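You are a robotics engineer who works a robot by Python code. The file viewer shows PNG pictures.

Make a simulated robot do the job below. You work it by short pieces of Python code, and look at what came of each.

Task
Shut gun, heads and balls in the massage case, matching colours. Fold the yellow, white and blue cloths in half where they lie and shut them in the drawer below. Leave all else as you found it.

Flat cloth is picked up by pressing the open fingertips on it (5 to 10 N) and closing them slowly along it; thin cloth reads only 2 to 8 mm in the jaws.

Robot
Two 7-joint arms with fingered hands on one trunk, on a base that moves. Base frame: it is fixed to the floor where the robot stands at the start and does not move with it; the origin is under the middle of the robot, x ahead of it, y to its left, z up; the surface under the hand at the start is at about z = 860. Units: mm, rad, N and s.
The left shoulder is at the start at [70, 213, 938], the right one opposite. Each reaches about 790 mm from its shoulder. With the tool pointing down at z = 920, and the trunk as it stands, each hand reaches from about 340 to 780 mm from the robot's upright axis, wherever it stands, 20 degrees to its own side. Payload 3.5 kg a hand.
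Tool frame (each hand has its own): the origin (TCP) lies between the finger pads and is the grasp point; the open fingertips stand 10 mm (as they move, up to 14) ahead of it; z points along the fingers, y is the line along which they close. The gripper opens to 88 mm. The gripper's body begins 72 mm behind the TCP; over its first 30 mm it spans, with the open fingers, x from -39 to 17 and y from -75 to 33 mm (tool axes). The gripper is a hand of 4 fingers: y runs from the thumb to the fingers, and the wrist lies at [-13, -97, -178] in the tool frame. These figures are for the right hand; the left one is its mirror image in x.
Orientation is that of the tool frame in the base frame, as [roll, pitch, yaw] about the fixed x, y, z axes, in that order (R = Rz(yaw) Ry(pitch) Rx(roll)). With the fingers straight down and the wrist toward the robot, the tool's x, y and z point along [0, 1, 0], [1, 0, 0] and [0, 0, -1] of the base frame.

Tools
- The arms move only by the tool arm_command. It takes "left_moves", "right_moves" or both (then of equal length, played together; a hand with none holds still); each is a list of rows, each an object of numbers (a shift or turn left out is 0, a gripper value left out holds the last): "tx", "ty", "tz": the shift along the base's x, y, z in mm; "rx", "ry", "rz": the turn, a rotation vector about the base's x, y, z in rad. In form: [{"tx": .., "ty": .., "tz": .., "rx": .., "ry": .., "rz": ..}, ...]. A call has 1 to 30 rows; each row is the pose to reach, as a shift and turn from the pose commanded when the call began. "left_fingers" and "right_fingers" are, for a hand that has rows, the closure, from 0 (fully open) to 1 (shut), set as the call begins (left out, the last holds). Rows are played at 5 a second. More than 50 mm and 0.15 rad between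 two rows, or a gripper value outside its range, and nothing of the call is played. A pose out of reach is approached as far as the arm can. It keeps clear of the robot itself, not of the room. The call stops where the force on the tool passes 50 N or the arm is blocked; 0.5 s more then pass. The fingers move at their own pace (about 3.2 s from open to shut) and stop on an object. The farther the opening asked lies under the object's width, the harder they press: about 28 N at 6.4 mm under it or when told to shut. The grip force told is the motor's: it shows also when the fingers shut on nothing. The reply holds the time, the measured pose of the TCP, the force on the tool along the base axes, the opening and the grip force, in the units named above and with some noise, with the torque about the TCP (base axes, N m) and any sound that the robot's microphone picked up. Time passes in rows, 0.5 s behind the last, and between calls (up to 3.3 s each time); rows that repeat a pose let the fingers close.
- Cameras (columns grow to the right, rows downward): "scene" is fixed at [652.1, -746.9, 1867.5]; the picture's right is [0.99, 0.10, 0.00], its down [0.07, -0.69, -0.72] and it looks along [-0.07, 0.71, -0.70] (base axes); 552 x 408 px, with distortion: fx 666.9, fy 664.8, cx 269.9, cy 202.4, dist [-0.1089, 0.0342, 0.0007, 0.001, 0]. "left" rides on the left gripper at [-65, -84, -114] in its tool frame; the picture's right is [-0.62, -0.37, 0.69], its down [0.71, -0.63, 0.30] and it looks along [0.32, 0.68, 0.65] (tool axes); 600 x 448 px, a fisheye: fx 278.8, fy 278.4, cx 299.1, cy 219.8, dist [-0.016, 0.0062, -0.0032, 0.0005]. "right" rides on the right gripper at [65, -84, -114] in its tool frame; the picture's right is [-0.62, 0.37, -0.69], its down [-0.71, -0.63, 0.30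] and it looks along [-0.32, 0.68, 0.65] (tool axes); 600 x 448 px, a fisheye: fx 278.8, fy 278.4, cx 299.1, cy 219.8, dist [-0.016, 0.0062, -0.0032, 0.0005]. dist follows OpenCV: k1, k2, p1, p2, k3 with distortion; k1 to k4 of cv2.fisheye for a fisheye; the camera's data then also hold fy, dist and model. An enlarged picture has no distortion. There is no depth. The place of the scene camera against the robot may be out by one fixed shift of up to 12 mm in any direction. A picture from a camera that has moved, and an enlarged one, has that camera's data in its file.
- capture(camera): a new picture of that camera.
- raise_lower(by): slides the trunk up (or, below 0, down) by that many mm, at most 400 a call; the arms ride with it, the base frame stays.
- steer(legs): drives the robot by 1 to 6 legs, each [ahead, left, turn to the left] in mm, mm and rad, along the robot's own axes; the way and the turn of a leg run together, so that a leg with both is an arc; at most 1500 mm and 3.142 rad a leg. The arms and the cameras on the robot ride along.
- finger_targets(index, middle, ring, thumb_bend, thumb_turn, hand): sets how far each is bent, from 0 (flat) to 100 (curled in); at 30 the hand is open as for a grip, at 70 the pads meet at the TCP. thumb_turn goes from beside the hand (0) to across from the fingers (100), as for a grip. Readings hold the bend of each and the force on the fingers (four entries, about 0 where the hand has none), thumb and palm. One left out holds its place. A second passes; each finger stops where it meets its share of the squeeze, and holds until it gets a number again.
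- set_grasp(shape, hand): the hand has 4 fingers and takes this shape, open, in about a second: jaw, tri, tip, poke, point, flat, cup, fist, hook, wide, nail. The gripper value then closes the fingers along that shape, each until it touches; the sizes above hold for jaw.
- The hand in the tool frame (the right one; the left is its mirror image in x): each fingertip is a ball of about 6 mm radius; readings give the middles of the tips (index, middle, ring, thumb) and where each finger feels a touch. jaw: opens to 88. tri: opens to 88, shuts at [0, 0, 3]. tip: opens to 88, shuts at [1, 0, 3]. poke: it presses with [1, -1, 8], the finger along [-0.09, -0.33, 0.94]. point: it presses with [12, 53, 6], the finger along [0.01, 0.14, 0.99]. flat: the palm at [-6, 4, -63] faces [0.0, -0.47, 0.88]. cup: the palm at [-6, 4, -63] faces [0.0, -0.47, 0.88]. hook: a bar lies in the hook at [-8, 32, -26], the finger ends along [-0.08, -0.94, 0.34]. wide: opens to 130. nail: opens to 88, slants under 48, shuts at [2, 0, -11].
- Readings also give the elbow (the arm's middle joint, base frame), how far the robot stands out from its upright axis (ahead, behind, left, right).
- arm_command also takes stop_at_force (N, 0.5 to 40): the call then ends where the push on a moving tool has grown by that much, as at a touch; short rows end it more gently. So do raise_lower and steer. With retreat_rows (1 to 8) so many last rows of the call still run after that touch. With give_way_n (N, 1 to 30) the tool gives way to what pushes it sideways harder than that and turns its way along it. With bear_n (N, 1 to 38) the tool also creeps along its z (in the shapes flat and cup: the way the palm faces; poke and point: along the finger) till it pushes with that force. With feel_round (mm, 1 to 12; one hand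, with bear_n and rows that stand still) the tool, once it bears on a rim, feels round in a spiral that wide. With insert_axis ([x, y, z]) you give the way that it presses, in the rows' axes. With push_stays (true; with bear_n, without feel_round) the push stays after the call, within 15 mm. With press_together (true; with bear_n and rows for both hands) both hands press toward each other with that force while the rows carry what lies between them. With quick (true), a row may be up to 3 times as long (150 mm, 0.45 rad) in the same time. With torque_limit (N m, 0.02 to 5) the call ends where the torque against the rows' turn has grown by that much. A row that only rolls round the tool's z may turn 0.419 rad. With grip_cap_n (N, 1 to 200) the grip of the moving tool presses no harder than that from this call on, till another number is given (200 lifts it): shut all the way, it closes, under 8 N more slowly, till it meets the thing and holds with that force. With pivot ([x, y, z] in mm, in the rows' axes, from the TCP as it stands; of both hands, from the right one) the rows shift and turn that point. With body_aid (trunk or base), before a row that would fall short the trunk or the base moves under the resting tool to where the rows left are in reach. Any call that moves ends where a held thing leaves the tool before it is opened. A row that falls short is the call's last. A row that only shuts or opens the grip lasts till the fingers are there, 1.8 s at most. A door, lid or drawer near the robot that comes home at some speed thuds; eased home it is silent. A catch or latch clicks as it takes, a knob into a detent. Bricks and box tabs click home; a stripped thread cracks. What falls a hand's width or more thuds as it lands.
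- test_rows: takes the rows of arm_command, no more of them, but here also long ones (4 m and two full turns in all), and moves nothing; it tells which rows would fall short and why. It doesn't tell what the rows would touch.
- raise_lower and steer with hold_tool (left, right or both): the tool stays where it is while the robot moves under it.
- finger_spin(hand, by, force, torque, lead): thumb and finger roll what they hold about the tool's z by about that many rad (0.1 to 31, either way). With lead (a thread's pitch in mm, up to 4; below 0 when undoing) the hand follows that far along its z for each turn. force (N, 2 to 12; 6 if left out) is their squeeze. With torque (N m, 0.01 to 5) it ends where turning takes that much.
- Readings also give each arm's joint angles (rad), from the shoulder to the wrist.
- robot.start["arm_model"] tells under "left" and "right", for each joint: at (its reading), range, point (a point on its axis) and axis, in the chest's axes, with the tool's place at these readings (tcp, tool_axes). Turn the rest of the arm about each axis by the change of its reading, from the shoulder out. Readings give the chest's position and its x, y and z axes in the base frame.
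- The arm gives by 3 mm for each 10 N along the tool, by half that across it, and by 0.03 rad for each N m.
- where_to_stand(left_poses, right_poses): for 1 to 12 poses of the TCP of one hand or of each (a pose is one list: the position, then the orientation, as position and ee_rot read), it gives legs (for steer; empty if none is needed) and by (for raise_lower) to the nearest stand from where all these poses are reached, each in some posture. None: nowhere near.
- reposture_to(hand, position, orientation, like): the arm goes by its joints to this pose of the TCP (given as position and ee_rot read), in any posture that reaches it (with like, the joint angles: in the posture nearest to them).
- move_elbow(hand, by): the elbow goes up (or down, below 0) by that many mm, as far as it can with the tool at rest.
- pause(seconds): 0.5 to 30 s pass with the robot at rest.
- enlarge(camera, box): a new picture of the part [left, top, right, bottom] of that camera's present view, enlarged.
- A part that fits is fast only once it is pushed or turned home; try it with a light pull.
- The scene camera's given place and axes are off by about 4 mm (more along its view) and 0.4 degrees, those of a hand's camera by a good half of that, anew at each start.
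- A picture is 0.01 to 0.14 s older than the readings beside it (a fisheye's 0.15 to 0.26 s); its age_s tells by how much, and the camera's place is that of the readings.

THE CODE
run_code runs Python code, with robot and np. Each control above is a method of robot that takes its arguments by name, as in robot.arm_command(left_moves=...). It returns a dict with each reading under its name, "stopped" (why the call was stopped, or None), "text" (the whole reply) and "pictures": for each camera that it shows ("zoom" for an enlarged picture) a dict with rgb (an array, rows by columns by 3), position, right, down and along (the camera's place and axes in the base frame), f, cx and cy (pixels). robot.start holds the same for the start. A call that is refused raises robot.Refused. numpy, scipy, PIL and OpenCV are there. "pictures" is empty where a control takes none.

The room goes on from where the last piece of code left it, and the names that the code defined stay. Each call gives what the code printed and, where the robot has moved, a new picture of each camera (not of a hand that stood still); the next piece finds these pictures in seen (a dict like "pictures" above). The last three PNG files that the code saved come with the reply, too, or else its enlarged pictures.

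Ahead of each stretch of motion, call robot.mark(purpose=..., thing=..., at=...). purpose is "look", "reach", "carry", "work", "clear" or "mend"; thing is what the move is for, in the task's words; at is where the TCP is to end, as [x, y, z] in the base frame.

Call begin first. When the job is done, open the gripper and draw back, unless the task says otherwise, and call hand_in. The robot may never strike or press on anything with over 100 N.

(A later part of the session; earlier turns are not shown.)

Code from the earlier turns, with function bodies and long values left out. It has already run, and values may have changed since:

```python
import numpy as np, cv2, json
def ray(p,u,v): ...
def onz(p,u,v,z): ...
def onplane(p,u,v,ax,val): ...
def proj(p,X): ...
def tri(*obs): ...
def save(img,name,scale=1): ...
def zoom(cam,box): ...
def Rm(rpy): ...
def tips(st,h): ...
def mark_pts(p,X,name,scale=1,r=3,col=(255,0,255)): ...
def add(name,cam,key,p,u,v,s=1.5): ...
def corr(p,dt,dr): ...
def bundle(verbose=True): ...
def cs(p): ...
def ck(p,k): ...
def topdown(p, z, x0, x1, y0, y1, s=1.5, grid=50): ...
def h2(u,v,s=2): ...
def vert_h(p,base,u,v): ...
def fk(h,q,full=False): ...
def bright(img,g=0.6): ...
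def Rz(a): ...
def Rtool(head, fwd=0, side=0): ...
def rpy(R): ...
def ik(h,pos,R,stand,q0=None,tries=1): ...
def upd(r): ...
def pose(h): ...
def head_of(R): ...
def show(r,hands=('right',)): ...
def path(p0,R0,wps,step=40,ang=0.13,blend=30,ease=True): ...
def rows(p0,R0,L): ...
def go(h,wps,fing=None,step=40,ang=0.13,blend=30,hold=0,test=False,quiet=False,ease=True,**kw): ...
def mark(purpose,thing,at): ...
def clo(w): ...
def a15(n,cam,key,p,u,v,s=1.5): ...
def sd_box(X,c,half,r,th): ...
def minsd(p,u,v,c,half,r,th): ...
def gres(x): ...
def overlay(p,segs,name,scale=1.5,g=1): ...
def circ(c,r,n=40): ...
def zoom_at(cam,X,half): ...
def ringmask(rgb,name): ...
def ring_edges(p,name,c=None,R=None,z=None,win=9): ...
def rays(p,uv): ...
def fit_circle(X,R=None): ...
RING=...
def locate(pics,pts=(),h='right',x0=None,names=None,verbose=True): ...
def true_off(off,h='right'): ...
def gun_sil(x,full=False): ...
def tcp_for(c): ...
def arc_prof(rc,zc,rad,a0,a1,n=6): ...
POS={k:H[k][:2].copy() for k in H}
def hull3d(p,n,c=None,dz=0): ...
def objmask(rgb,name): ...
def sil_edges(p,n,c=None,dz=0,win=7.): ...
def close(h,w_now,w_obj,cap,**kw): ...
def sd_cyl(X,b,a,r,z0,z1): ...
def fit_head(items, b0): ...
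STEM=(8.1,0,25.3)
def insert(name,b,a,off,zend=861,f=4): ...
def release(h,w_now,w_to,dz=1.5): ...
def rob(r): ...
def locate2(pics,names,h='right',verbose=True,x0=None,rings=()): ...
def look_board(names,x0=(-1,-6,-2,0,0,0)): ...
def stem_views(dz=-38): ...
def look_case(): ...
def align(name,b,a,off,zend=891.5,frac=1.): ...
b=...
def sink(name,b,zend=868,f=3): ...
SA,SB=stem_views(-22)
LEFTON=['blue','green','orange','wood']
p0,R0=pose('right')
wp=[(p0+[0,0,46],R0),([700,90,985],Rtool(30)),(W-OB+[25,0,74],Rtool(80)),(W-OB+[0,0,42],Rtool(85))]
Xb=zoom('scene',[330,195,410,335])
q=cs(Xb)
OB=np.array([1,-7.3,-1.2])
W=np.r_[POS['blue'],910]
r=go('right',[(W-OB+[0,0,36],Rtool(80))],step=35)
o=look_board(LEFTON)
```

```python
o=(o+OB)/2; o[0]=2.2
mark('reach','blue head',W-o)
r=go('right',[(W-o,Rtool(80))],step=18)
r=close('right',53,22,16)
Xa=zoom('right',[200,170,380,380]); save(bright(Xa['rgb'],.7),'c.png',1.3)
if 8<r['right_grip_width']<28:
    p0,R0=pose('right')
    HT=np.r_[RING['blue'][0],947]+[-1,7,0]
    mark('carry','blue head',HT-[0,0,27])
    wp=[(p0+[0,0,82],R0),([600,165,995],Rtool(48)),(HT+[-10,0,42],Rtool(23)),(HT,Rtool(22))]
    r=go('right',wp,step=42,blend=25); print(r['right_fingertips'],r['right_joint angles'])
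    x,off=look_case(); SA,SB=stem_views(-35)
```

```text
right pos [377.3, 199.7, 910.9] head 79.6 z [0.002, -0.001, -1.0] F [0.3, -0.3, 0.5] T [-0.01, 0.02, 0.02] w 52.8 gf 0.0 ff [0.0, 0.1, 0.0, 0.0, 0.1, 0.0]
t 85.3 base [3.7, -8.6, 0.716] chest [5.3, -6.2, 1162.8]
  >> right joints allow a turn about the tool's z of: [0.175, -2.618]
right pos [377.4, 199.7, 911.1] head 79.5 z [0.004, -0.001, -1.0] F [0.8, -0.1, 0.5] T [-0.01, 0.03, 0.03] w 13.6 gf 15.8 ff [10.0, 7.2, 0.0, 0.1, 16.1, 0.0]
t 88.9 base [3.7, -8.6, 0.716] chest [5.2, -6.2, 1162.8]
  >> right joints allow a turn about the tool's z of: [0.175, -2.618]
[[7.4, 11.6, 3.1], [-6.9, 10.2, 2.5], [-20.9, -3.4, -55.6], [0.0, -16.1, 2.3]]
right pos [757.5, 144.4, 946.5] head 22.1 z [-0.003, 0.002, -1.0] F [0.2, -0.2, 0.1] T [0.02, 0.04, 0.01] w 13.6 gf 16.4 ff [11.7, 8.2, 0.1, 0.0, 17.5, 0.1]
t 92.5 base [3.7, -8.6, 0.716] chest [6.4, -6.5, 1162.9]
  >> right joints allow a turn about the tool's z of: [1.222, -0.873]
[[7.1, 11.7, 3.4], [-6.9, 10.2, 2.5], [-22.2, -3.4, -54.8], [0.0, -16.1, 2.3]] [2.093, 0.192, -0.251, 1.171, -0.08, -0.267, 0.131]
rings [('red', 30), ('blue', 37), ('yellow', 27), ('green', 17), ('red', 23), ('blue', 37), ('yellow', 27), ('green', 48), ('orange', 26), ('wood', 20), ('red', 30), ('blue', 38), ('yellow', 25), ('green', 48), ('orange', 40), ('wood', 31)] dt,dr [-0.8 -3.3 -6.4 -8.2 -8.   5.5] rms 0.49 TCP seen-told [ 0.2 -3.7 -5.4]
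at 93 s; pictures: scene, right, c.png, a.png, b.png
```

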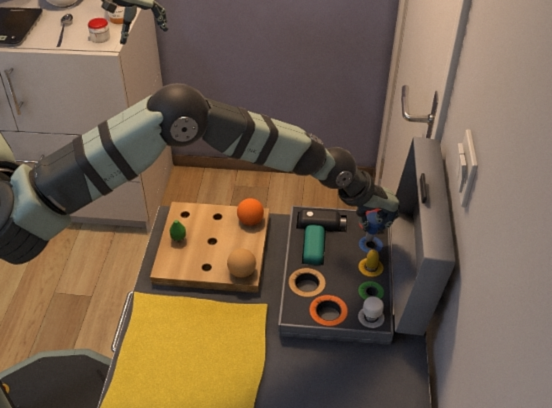

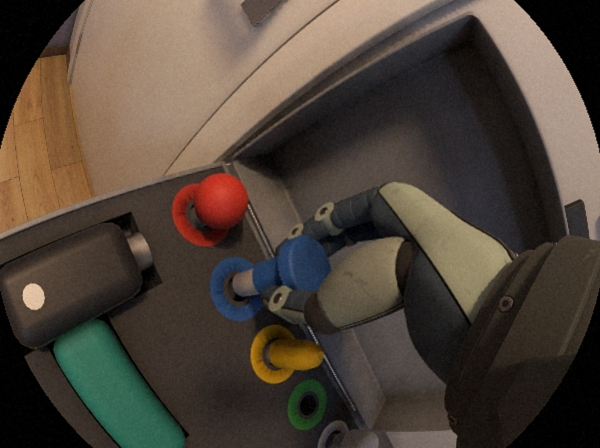

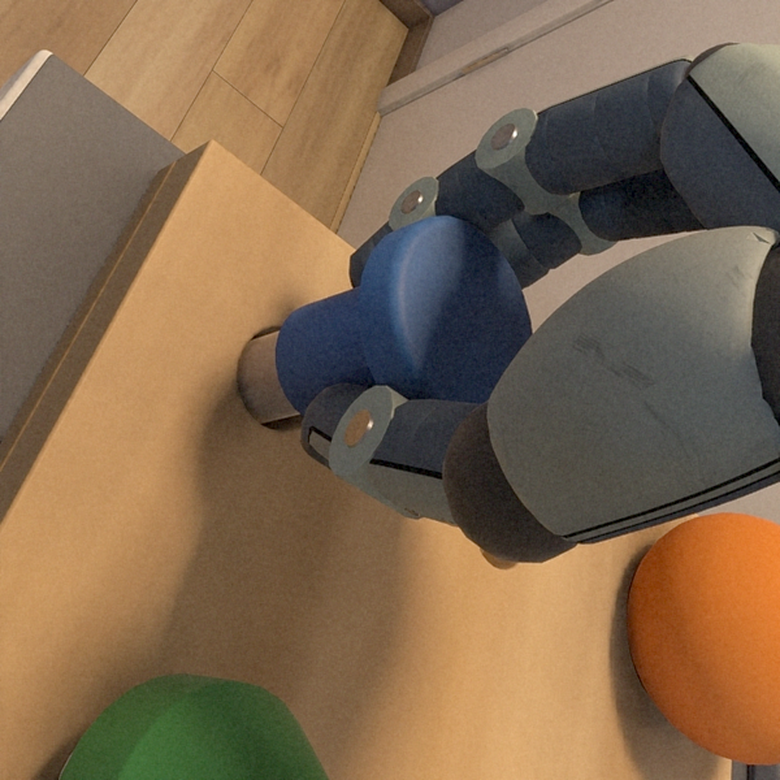

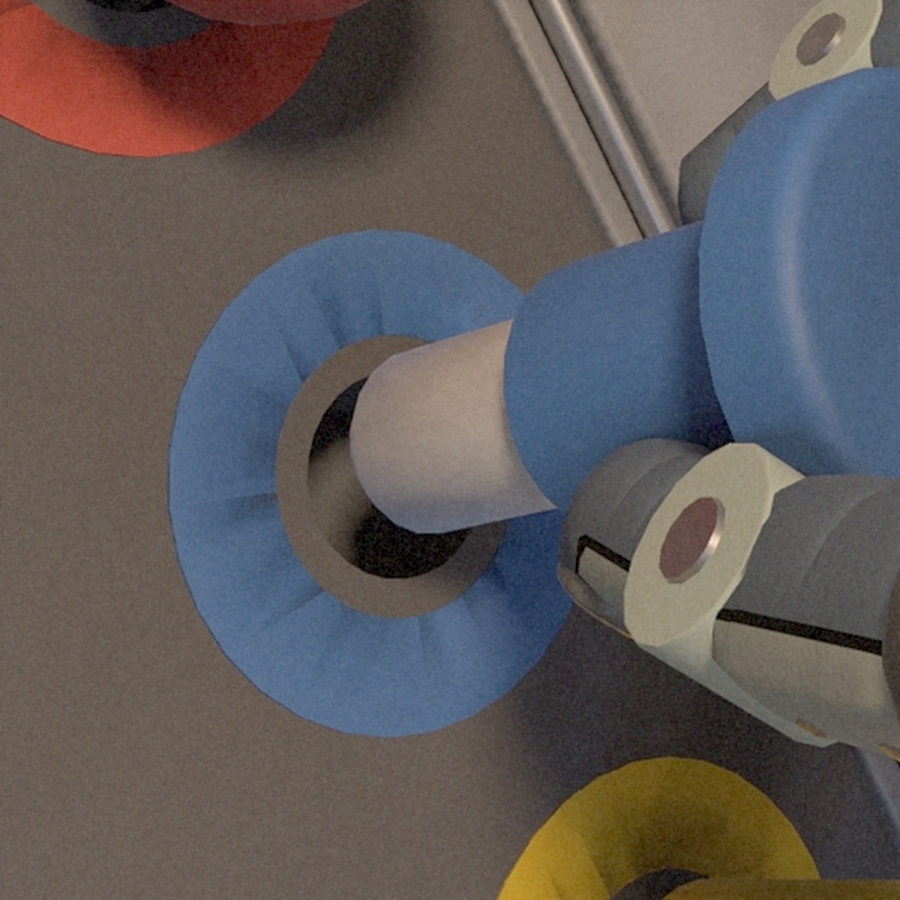

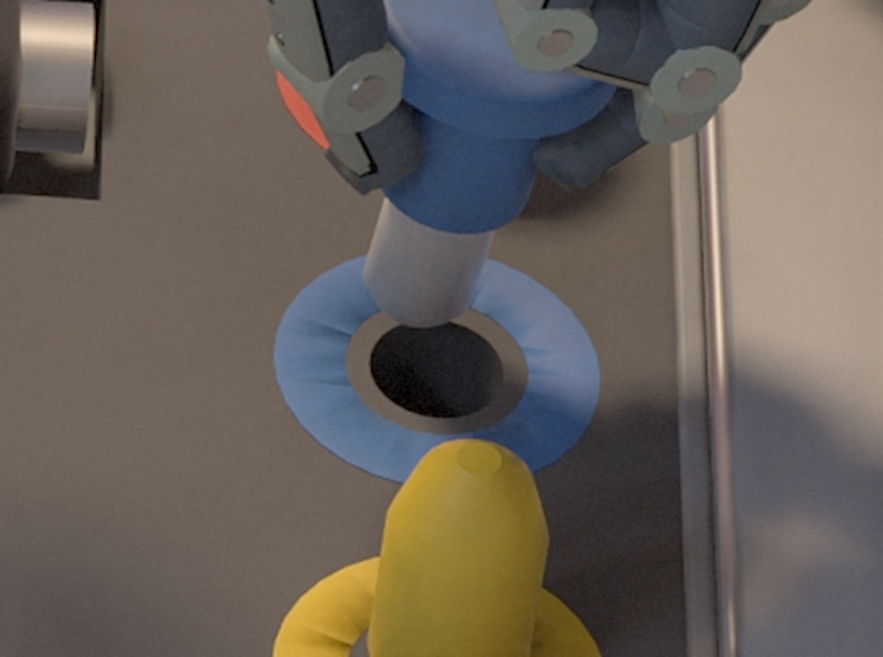

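```python
sa=corr(SA,x[:3],x[3:]/1000); sb=cs(SB)
b,a=fit_head([(sa,1.5,[(420,346),(500,323),(460,529),(545,511),(350,440),(360,392),(365,492),(410,530)],STEM),
 (sa,1.5,[(600,254),(690,225),(504,375),(520,305),(520,455)],(11.2,25.3,54)),
 (sa,1.5,[(699,260),(720,160),(775,102),(715,380)],(17.9,54.1,60)),
 (sb,1.6,[(491,240),(477,290),(381,210),(366,262),(375,303),(420,326),(462,314)],STEM),
 (sb,1.6,[(531,190),(400,210),(460,234),(510,222)],(11.2,25.3,54)),
 (sb,1.6,[(430,117),(510,139),(580,125)],(17.9,54.1,60))],[755,140,896])
if np.linalg.norm(b[:2]-RING['blue'][0])<9 and a[2]>.98:
    r=align('blue',b,a,off)
    x,off=look_case(); SA,SB=stem_views(-35)
```

```text
stem end [755.  140.4 899.9] tilt deg [ 3.6 -1.4] res [-0.2 -0.2  0.2  0.  -0.3 -0.4 -0.3 -0.1 -0.3 -0.1  0.1  0.2  0.   0.4  0.6  0.2  0.1 -0.3 -0.4 -0.1  0.2 -0.8 -1.1 -1.1  0.2 -0.6 -0.2  0.  -0.1  0.7  1.3]
right pos [758.0, 141.4, 938.9] head 22.2 z [0.061, -0.024, -0.998] F [0.1, -0.3, 0.1] T [0.03, 0.04, 0.02] w 13.6 gf 16.4 ff [11.5, 8.5, 0.0, 0.1, 17.5, 0.0]
t 93.3 base [3.7, -8.6, 0.716] chest [6.3, -6.4, 1162.9]
  >> right joints allow a turn about the tool's z of: [1.222, -1.047]
[[7.1, 11.7, 3.4], [-6.9, 10.2, 2.5], [-22.2, -3.4, -54.8], [0.0, -16.1, 2.3]]
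rings [('red', 28), ('blue', 37), ('yellow', 27), ('green', 15), ('red', 20), ('blue', 39), ('yellow', 27), ('green', 48), ('orange', 24), ('wood', 18), ('red', 29), ('blue', 39), ('yellow', 25), ('green', 48), ('orange', 33), ('wood', 29)] dt,dr [-0.2 -1.7 -4.2 -4.6 -1.7  5.4] rms 0.5 TCP seen-told [ 0.2 -1.6 -3.8]
at 93 s; pictures: scene, right, a.png, b.png
```

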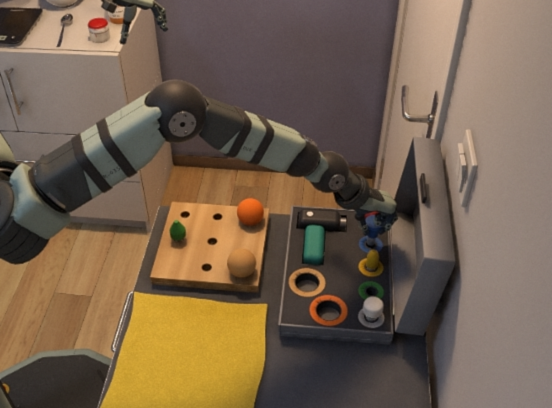

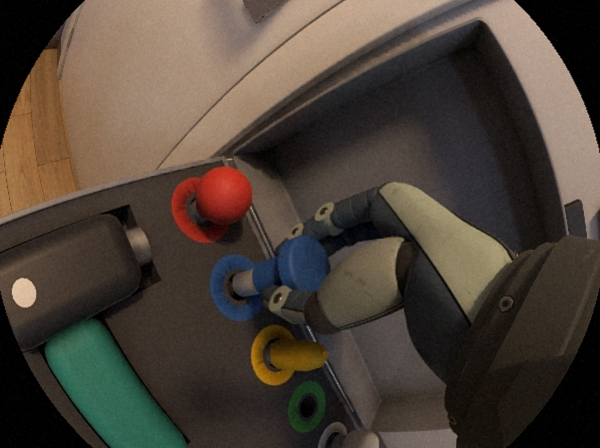

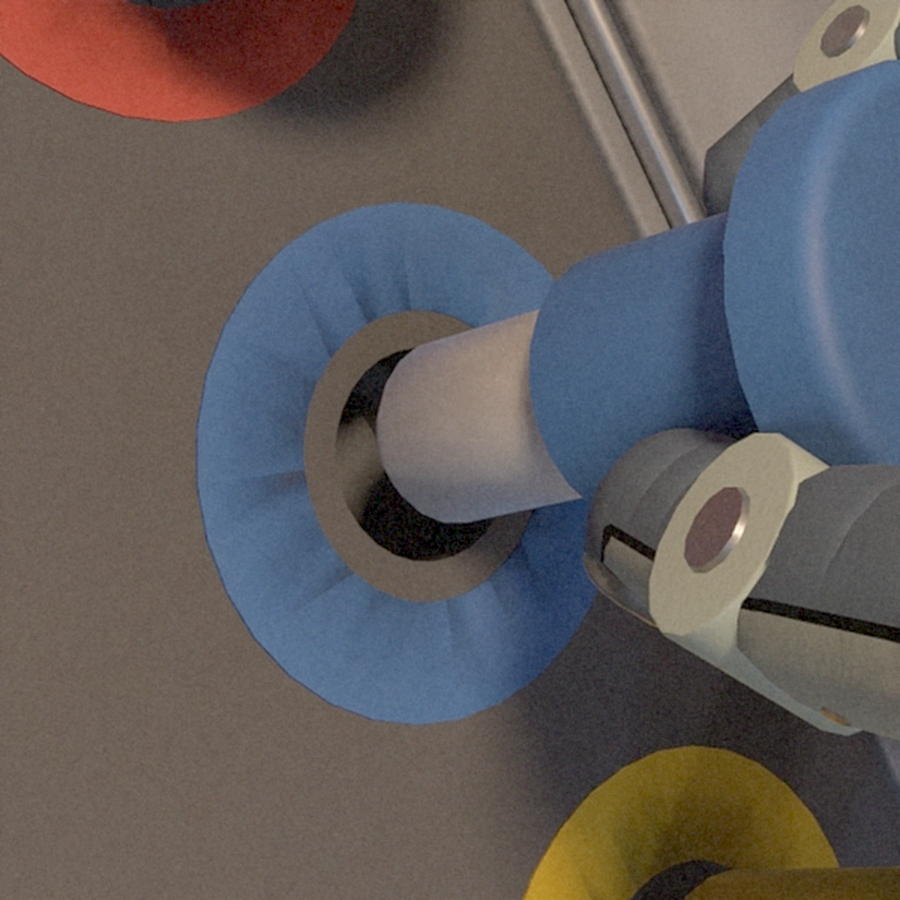

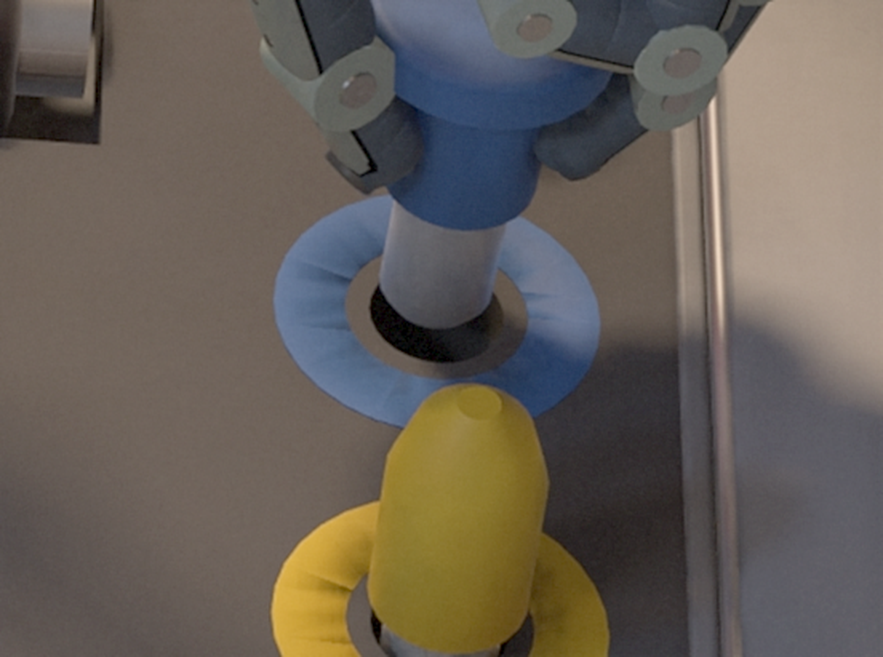

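```python
sa=corr(SA,x[:3],x[3:]/1000); sb=cs(SB)
b,a=fit_head([(sa,1.5,[(446,336),(526,313),(486,519),(571,501),(376,430),(386,382),(391,482),(436,520)],STEM),
 (sa,1.5,[(626,244),(716,215),(530,365),(546,295),(546,445)],(11.2,25.3,54)),
 (sb,1.6,[(504,235),(494,290),(390,215),(380,275),(392,308),(438,329),(480,315)],STEM),
 (sb,1.6,[(538,180),(405,208),(465,228),(515,216)],(11.2,25.3,54))],[758,138,893])
x2,off2=look_case(); print(off2-off)
b=b+(off2-off)
if np.linalg.norm(b[:2]-RING['blue'][0])<2.6 and a[2]>.995:
    r=sink('blue',b)
    SA,SB=stem_views(-22)
    q=cs(SB); overlay(q,[hull3d(q,'blue',RING['blue'][0],4.3)],'b.png',1.6,.6)
```

```text
stem end [758.3 138.3 892.6] tilt deg [ 0.8 -0.6] res [-0.   0.   0.1 -0.1 -0.5 -0.5 -0.5 -0.3  0.1  0.3 -0.   0.2 -0.1 -0.2 -0.2  0.1  0.1 -0.   0.  -0.3 -0.   0.2  0.3  0.4]
rings [('red', 31), ('blue', 39), ('yellow', 28), ('green', 15), ('red', 22), ('blue', 39), ('yellow', 28), ('green', 48), ('orange', 24), ('wood', 18), ('red', 29), ('blue', 37), ('yellow', 26), ('green', 48), ('orange', 32), ('wood', 29)] dt,dr [-0.2 -1.7 -4.2 -4.8 -1.5  5.4] rms 0.66 TCP seen-told [ 0.2 -1.6 -3.9]
[ 0.  0. -0.]
STOPPED: stopped in row 7 (right hand): the force on the tool changed by as much as was asked; the commanded pose now lies on the row's line, as far along as the tool got
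right pos [758.3, 140.4, 916.9] head 22.2 z [0.061, -0.024, -0.998] F [0.1, -0.3, 0.6] T [0.03, 0.03, 0.02] w 14.0 gf 16.0 ff [11.7, 8.4, 0.0, 0.0, 17.7, 0.1]
t 95.5 base [3.7, -8.6, 0.716] chest [6.2, -6.5, 1162.9]
  >> right joints allow a turn about the tool's z of: [1.222, -0.873] | stopped in row 7 (right hand): the force on the tool changed by as much as was asked; the commanded pose now lies on the row's line, as far along as the tool got
stem end z about 870.5624201360248
at 95 s; pictures: scene, right, a.png, b.png
```

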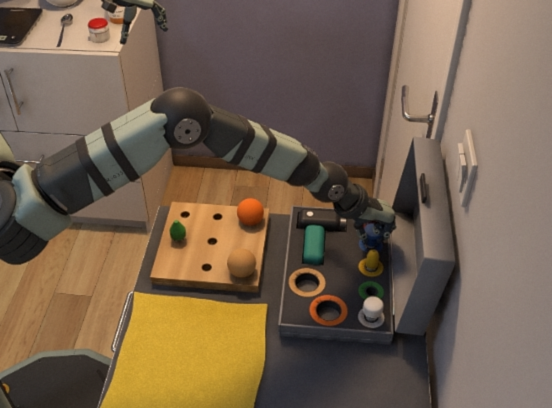

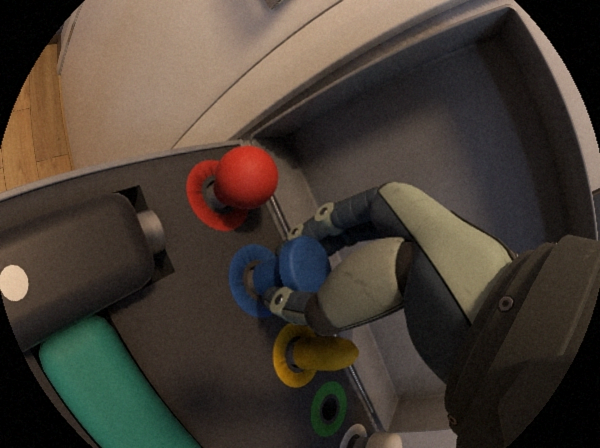

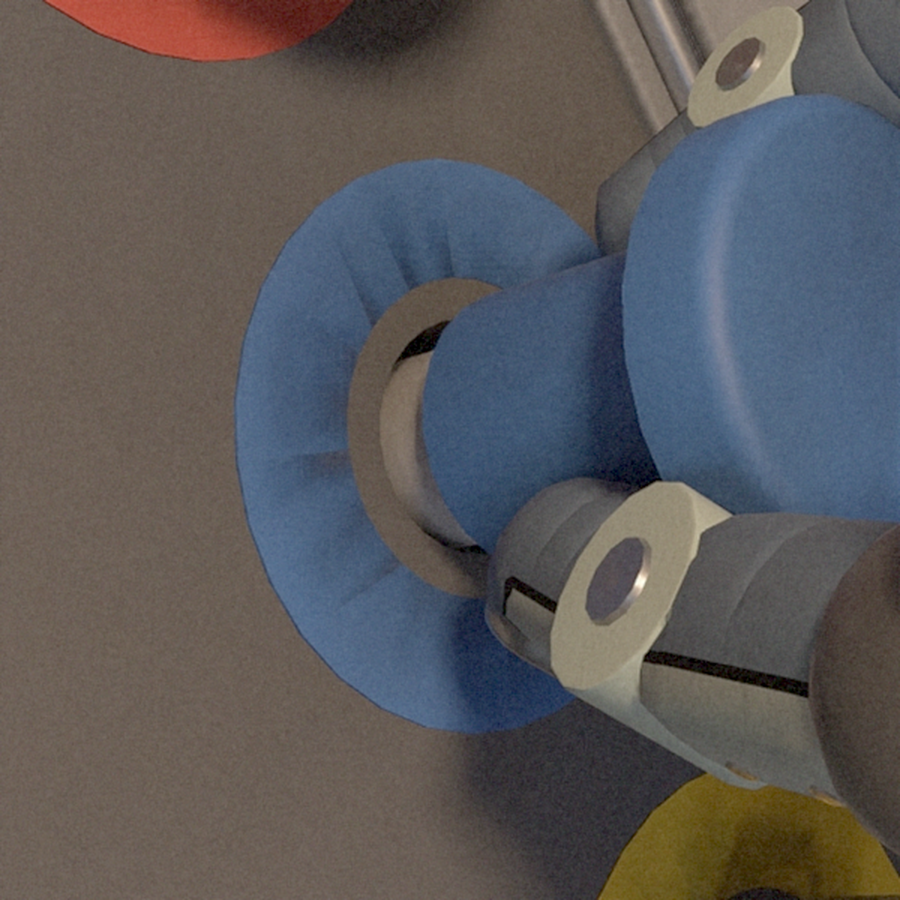

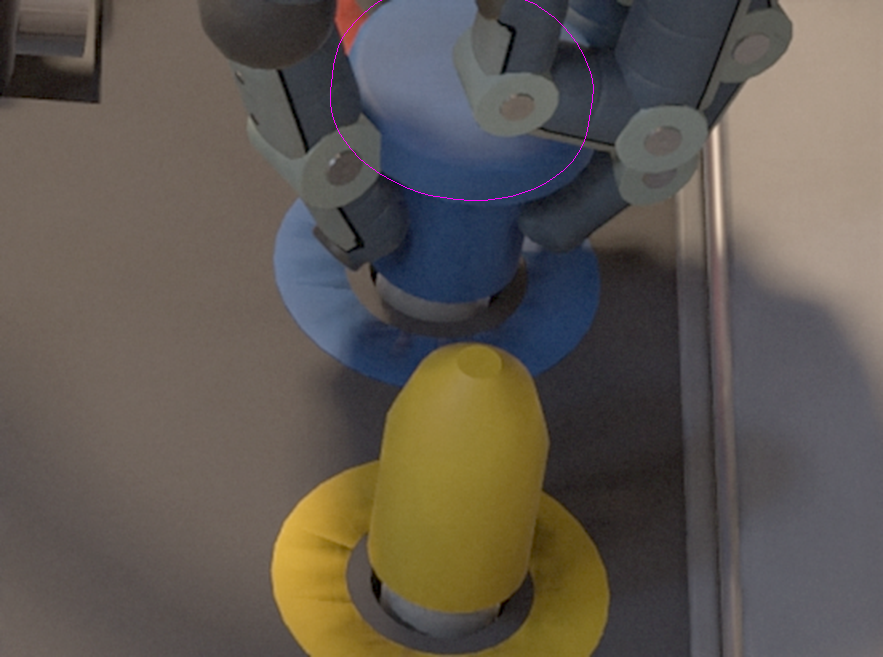

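```python
mark('clear','blue head',pose('right')[0]+[0,0,45])
r=release('right',14,52,dz=2)
OB=np.array([1.5,-7.3,-1.0])
p0,R0=pose('right')
W=np.r_[POS['green'],900]
mark('reach','green head',W-OB)
wp=[(p0+[0,0,46],R0),([700,140,985],Rtool(30)),(W-OB+[25,0,78],Rtool(80)),(W-OB+[0,0,42],Rtool(85))]
p0,R0=pose('right')
L=path(p0,R0,wp,45); L=L[:-1]+path(*L[-2],[(W-OB+[0,0,36],Rtool(85)),(W-OB,Rtool(85))],step=18,blend=5)
r=upd(robot.arm_command(right_moves=rows(p0,R0,L),right_fingers=clo(53))); show(r)
o=look_board(['green','orange','wood'],x0=(-1,-7,0,5,4,3))
print(pose('right')[0]+o-W)
```

```text
right pos [757.9, 140.4, 918.4] head 22.2 z [0.061, -0.024, -0.998] F [0.3, -0.3, -0.1] T [0.04, 0.03, 0.03] w 52.8 gf 0.1 ff [0.0, 0.1, 0.0, 0.0, 0.1, 0.0]
t 98.3 base [3.7, -8.6, 0.716] chest [6.3, -6.5, 1162.9]
  >> right joints allow a turn about the tool's z of: [1.222, -1.047]
right pos [377.9, 132.6, 902.2] head 84.9 z [0.002, 0.001, -1.0] F [0.3, -0.1, 0.4] T [-0.01, 0.03, 0.02] w 53.2 gf 0.0 ff [0.1, 0.0, 0.1, 0.0, 0.0, 0.1]
t 102.0 base [3.7, -8.6, 0.716] chest [5.3, -6.8, 1162.6]
  >> right joints allow a turn about the tool's z of: [0.349, -2.269]
[('green', 50), ('orange', 6), ('green', 50), ('green', 46), ('orange', 6)] [] dt,dr [-3.6 -9.   1.4 -0.5 -1.8  4. ] med 0.26 true-told [-0.2 -9.3  0.7]
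[-2.3 -1.5  2.9]
at 102 s; pictures: scene, right, a.png
```

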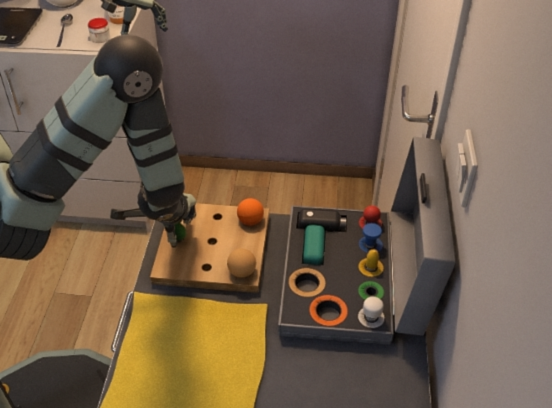

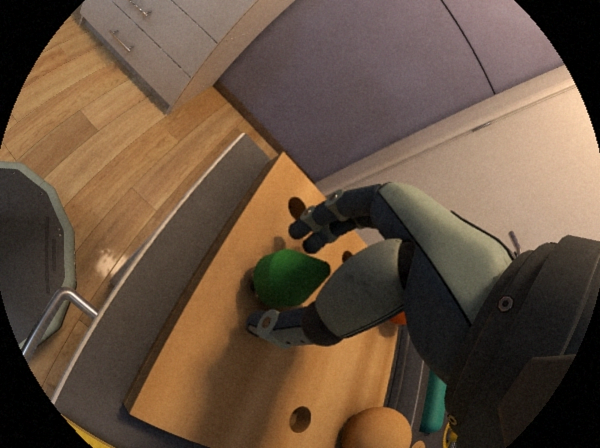

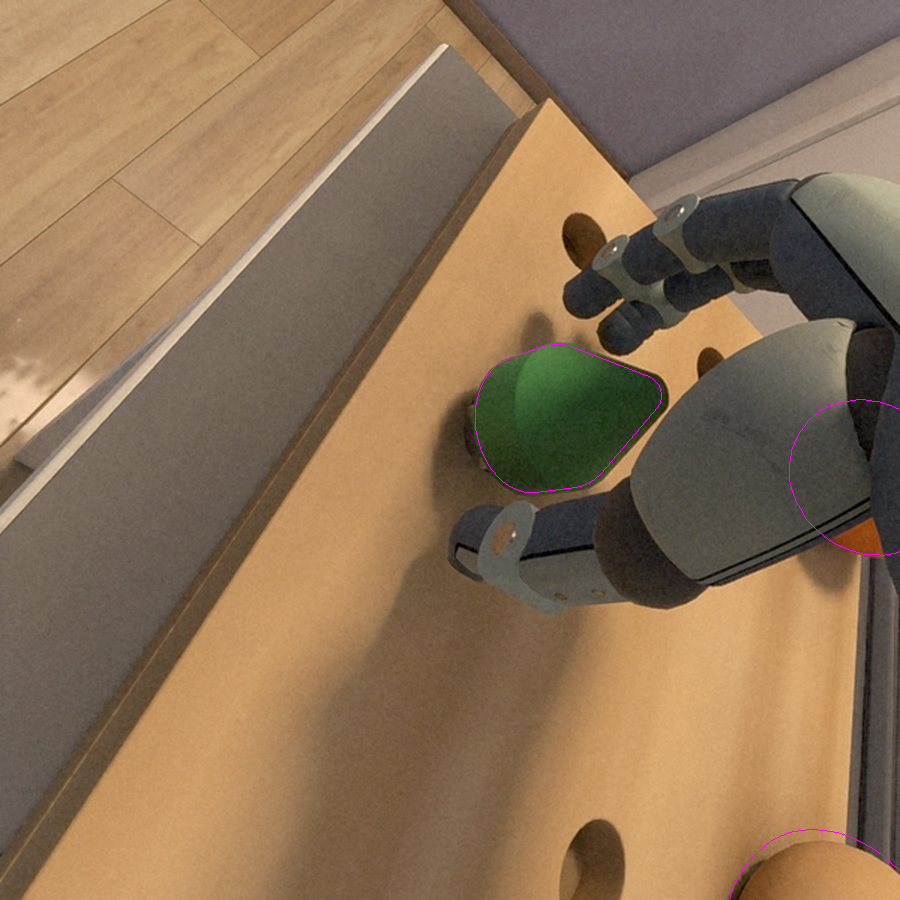

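```python
p0,R0=pose('right')
mark('reach','green head',p0+[1.5,1,-2])
r=upd(robot.arm_command(right_moves=[{'tx':1.5,'ty':1,'tz':-2}]*4,right_fingers=1.0,grip_cap_n=16)); show(r); print(r['right_fingertips'])
Xa=zoom('right',[200,170,380,380]); save(bright(Xa['rgb'],.7),'c.png',1.3)
```

```text
right pos [379.3, 133.2, 900.1] head 84.9 z [0.0, 0.002, -1.0] F [0.0, -0.1, 0.2] T [0.01, 0.0, 0.0] w 28.0 gf 0.0 ff [1.0, 0.0, 0.0, 0.0, 0.9, 0.0]
t 103.3 base [3.7, -8.6, 0.716] chest [5.4, -6.9, 1162.6]
  >> right joints allow a turn about the tool's z of: [0.349, -2.269]
[[6.8, 17.2, 4.3], [-6.8, 18.6, 2.7], [-21.1, -6.5, -46.9], [0.6, -23.2, 3.1]]
at 103 s; pictures: scene, right, c.png
```

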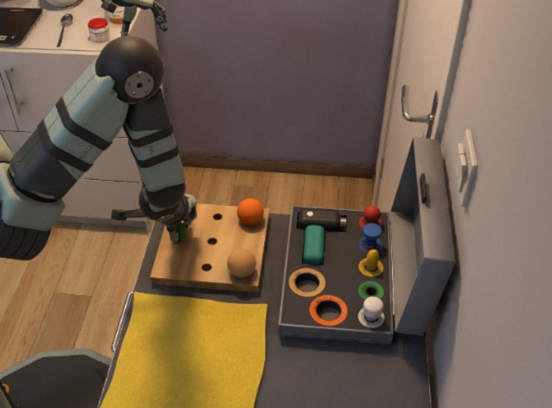

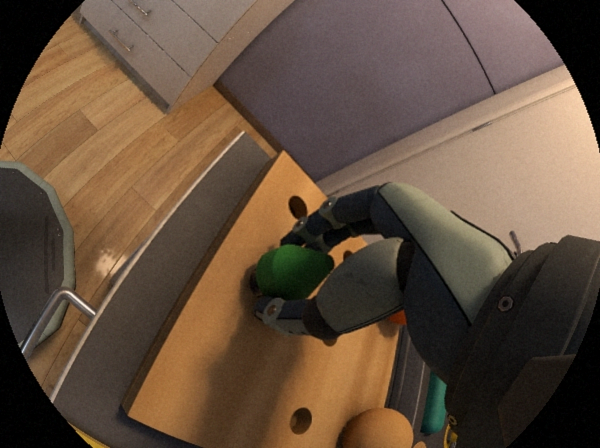

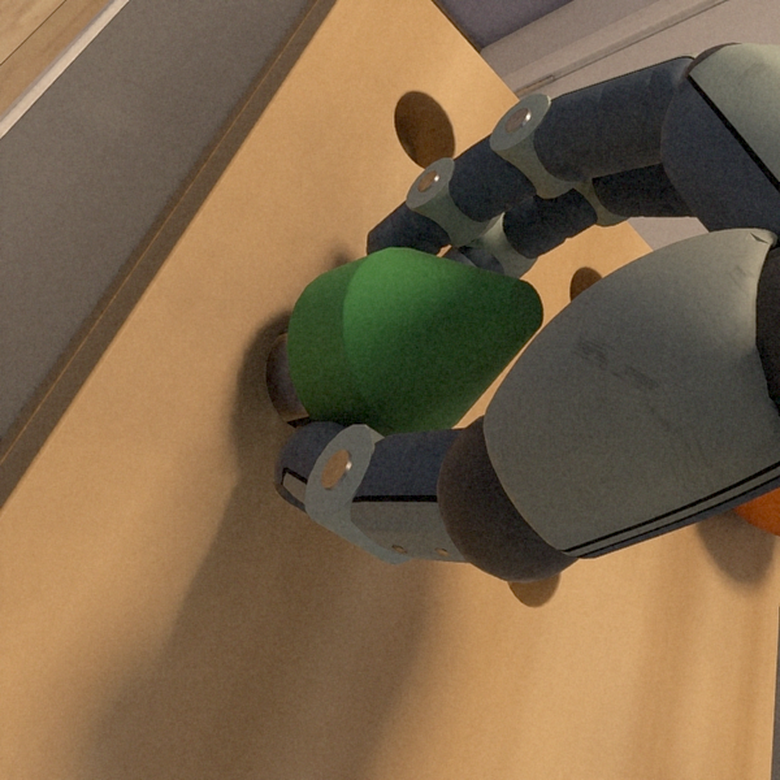

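```python
r=upd(robot.pause(seconds=0.5)); show(r); print(r['right_fingertips'])
if r['right_gripper_force']>10 and r['right_grip_width']>20:
    p0,R0=pose('right')
    HT=np.r_[RING['green'][0],937]+[-.5,6.5,0]
    mark('carry','green head',HT-[0,0,27])
    wp=[(p0+[0,0,86],R0),([600,70,990],Rtool(48)),(HT+[-10,0,48],Rtool(19)),(HT,Rtool(18))]
    r=go('right',wp,step=42,blend=25); print(r['right_fingertips'],r['right_joint angles'])
    x,off=look_case(); SA,SB=stem_views(-30)
```

```text
right pos [379.3, 133.4, 900.1] head 84.9 z [0.0, 0.002, -1.0] F [0.0, -0.1, -0.1] T [0.02, 0.0, 0.0] w 26.0 gf 11.8 ff [0.4, 1.9, 0.0, 0.0, 2.2, 0.0]
t 103.8 base [3.7, -8.6, 0.716] chest [5.4, -6.8, 1162.6]
[[7.3, 16.9, 3.1], [-6.8, 14.2, 3.3], [-21.1, -6.5, -46.9], [-0.1, -24.4, 2.6]]
right pos [758.4, 26.9, 936.3] head 18.3 z [0.0, 0.004, -1.0] F [0.2, -0.2, 0.2] T [0.01, 0.04, 0.02] w 21.6 gf 15.7 ff [7.0, 6.9, 0.1, 0.0, 13.8, 0.0]
t 107.2 base [3.7, -8.6, 0.716] chest [6.0, -7.0, 1162.4]
  >> right joints allow a turn about the tool's z of: [1.571, -1.047]
[[7.6, 15.5, 3.3], [-7.8, 14.3, 4.2], [-21.3, -4.8, -55.1], [0.0, -22.4, 3.0]] [2.224, 0.36, -0.384, 1.41, -0.154, -0.113, -0.009]
rings [('blue', 10), ('yellow', 33), ('green', 31), ('white', 17), ('orange', 14), ('yellow', 23), ('green', 31), ('white', 17), ('orange', 48), ('wood', 11), ('red', 17), ('blue', 24), ('yellow', 29), ('green', 30), ('white', 18), ('orange', 48), ('wood', 48)] dt,dr [ 0.2 -1.8 -6.1 -7.1  4.1  4.8] rms 0.62 TCP seen-told [-0.  -2.1 -6.2]
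at 107 s; pictures: scene, right, a.png, b.png
```

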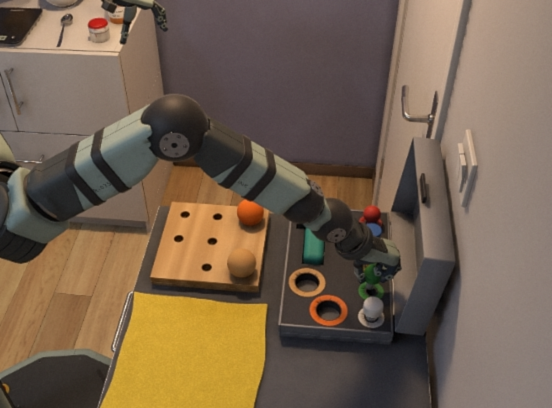

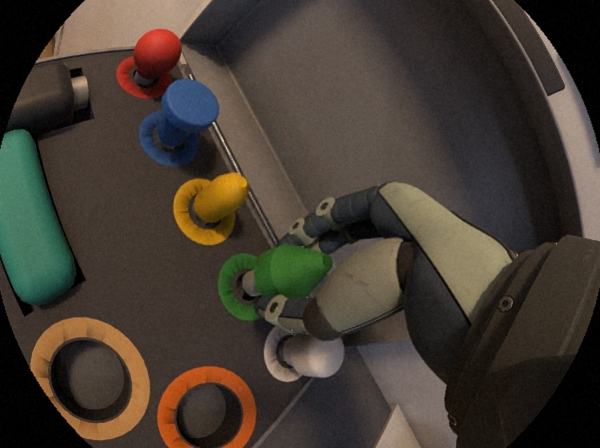

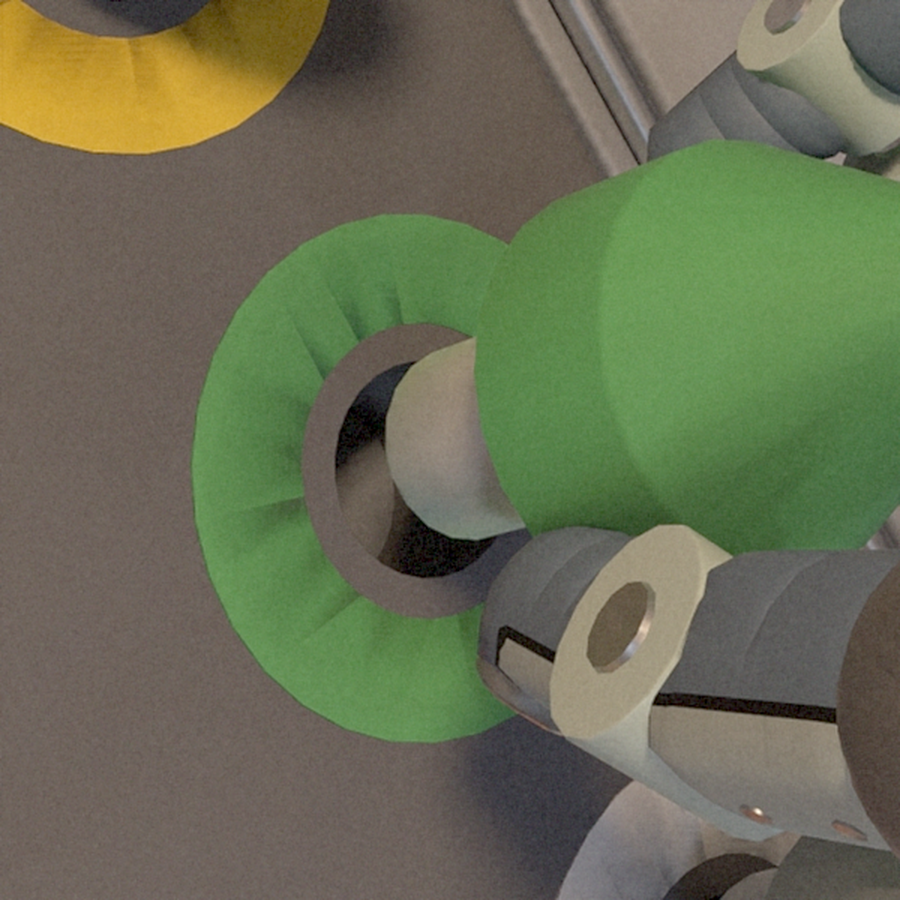

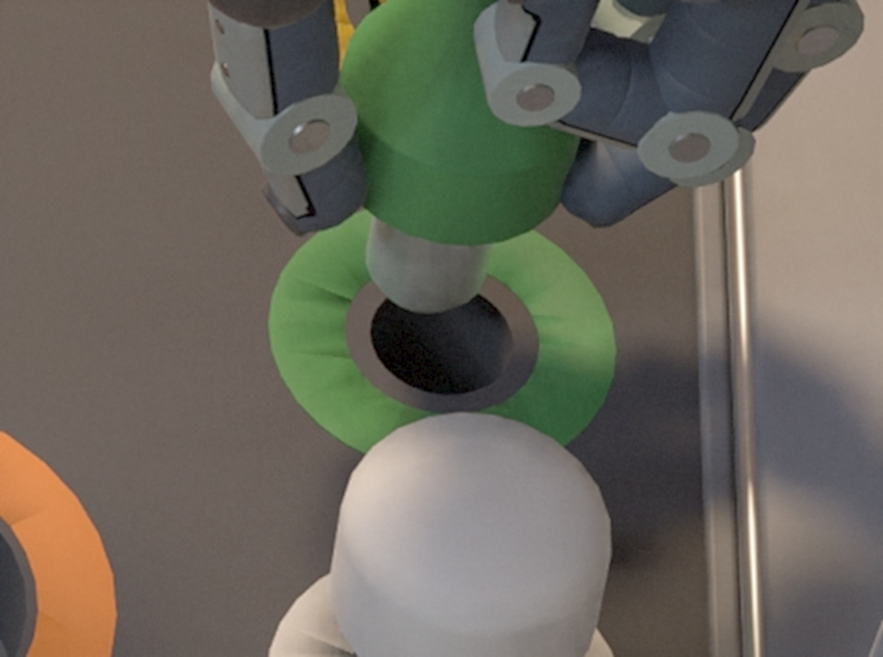

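```python
sa=corr(SA,x[:3],x[3:]/1000); sb=cs(SB)
b,a=fit_head([(sa,1.5,[(468,339),(515,530),(386,440),(398,385),(400,490),(445,535),(430,354)],STEM),
 (sa,1.5,[(474,360),(490,280),(540,213),(490,450),(520,518),(610,178),(680,150)],(16,25.3,38.3)),
 (sb,1.6,[(490,250),(484,280),(372,225),(367,260),(380,293),(425,312),(465,302)],STEM),
 (sb,1.6,[(572,170),(555,210),(510,238),(460,245),(400,232),(372,213),(341,80)],(16,25.3,38.3))],[756,22,896])
if np.linalg.norm(b[:2]-RING['green'][0])<9 and a[2]>.98:
    r=align('green',b,a,off,frac=.8)
    x,off=look_case(); SA,SB=stem_views(-30)
```

```text
stem end [755.9  23.6 899. ] tilt deg [0.7 1. ] res [-0.1 -0.  -0.4 -0.4 -0.5 -0.2 -0.3  0.3  0.3  0.1  0.   0.1  0.1  0.1 -0.6 -0.7  0.1  0.  -0.2 -0.6 -0.9 -0.   0.3  0.3  0.3  0.3 -0.1 -0.7]
right pos [761.5, 23.9, 928.8] head 18.3 z [0.007, 0.014, -1.0] F [0.3, -0.1, 0.1] T [0.01, 0.05, 0.0] w 21.6 gf 16.3 ff [7.6, 7.5, 0.0, 0.0, 14.4, 0.1]
t 107.8 base [3.7, -8.6, 0.716] chest [6.3, -7.1, 1162.4]
  >> right joints allow a turn about the tool's z of: [1.571, -1.047]
[[7.6, 15.5, 3.3], [-8.5, 14.1, 2.5], [-21.3, -4.8, -55.1], [-0.3, -21.6, 2.0]]
rings [('blue', 9), ('yellow', 33), ('green', 31), ('white', 18), ('orange', 12), ('yellow', 22), ('green', 31), ('white', 18), ('orange', 48), ('wood', 10), ('red', 15), ('blue', 24), ('yellow', 31), ('green', 31), ('white', 16), ('orange', 48), ('wood', 43)] dt,dr [ -1.5   0.1  -3.3 -10.4   0.7   4.4] rms 0.61 TCP seen-told [-1.4 -0.7 -3. ]
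at 108 s; pictures: scene, right, a.png, b.png
```

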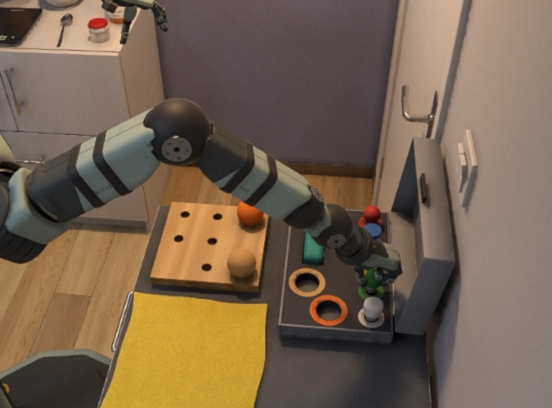

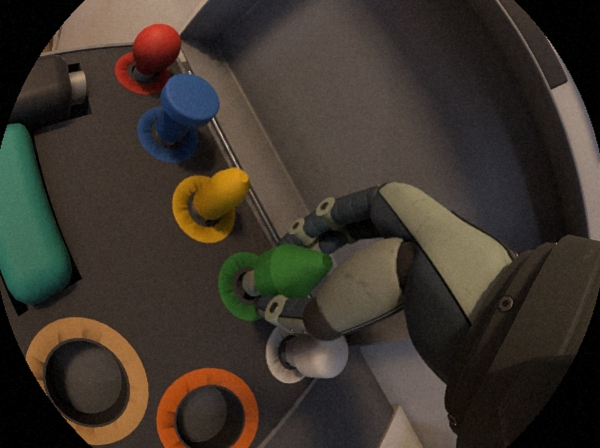

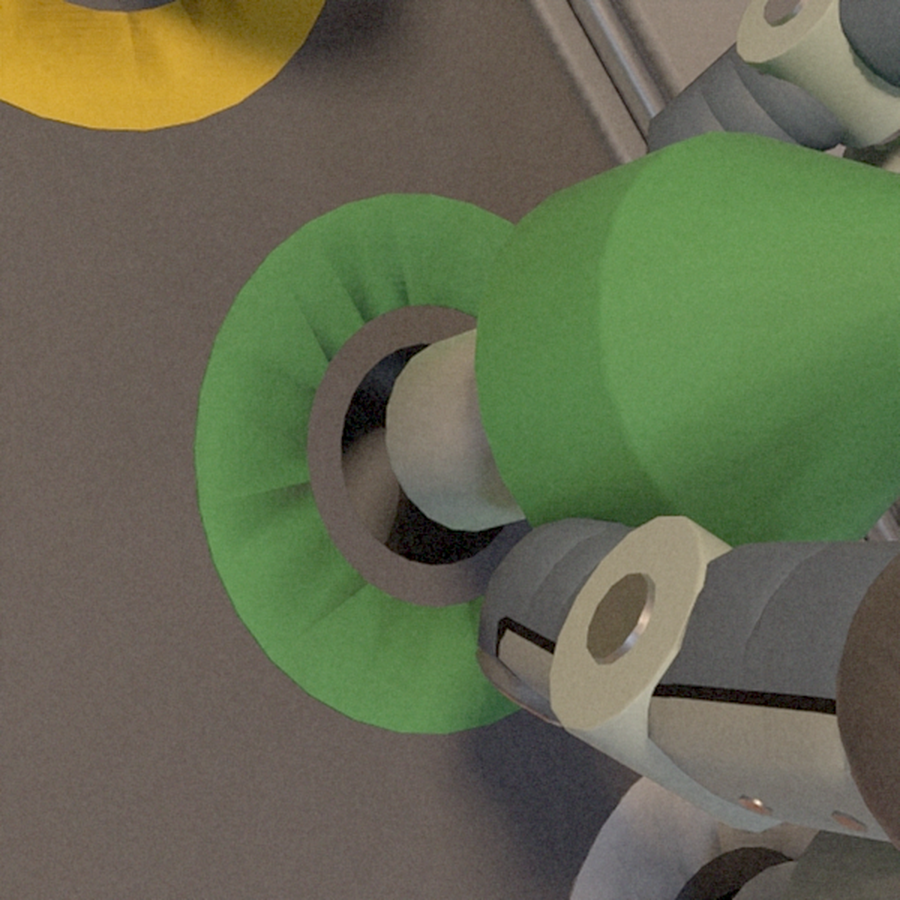

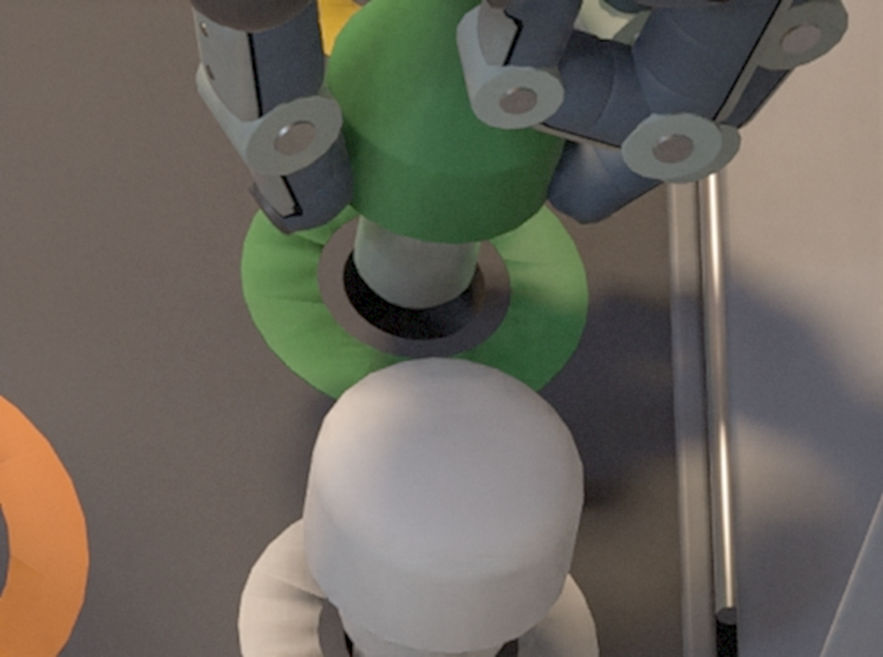

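```python
sa=corr(SA,x[:3],x[3:]/1000); sb=cs(SB)
b,a=fit_head([(sa,1.5,[(468,331),(515,522),(386,432),(398,377),(400,482),(445,527),(430,346)],STEM),
 (sa,1.5,[(475,352),(490,272),(540,205),(490,442),(520,510),(610,170),(680,142)],(16,25.3,38.3)),
 (sb,1.6,[(480,247),(474,275),(358,222),(354,256),(368,289),(414,308),(453,298)],STEM),
 (sb,1.6,[(559,167),(542,207),(497,235),(447,242),(387,229),(359,210),(327,77)],(16,25.3,38.3))],[758,21,893])
if np.linalg.norm(b[:2]-RING['green'][0])<2.6 and a[2]>.995:
    r=sink('green',b)
    SA,SB=stem_views(-15)
    q=cs(SB); overlay(q,[hull3d(q,'green',RING['green'][0],4.3)],'b.png',1.6,.6)
```

```text
stem end [758.5  22.1 891.6] tilt deg [ 1.5 -0.2] res [-0.1  0.1 -1.  -0.8 -1.  -0.4 -0.3  0.1  0.2  0.2 -0.1 -0.1  0.4  0.5 -0.1 -0.1  0.2 -0.   0.  -0.2 -0.4 -0.3  0.1  0.2  0.3  0.5  0.3 -0.1]
right pos [760.9, 23.3, 906.5] head 18.3 z [0.01, 0.013, -1.0] F [0.7, -0.4, 2.5] T [0.03, 0.03, 0.02] w 22.0 gf 16.0 ff [8.3, 9.2, 0.1, 0.1, 15.5, 0.0]
t 109.7 base [3.7, -8.6, 0.716] chest [5.7, -7.0, 1162.5]
  >> right joints allow a turn about the tool's z of: [1.571, -1.047]
stem end z about 869.3249510705334
at 110 s; pictures: scene, right, a.png, b.png
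```

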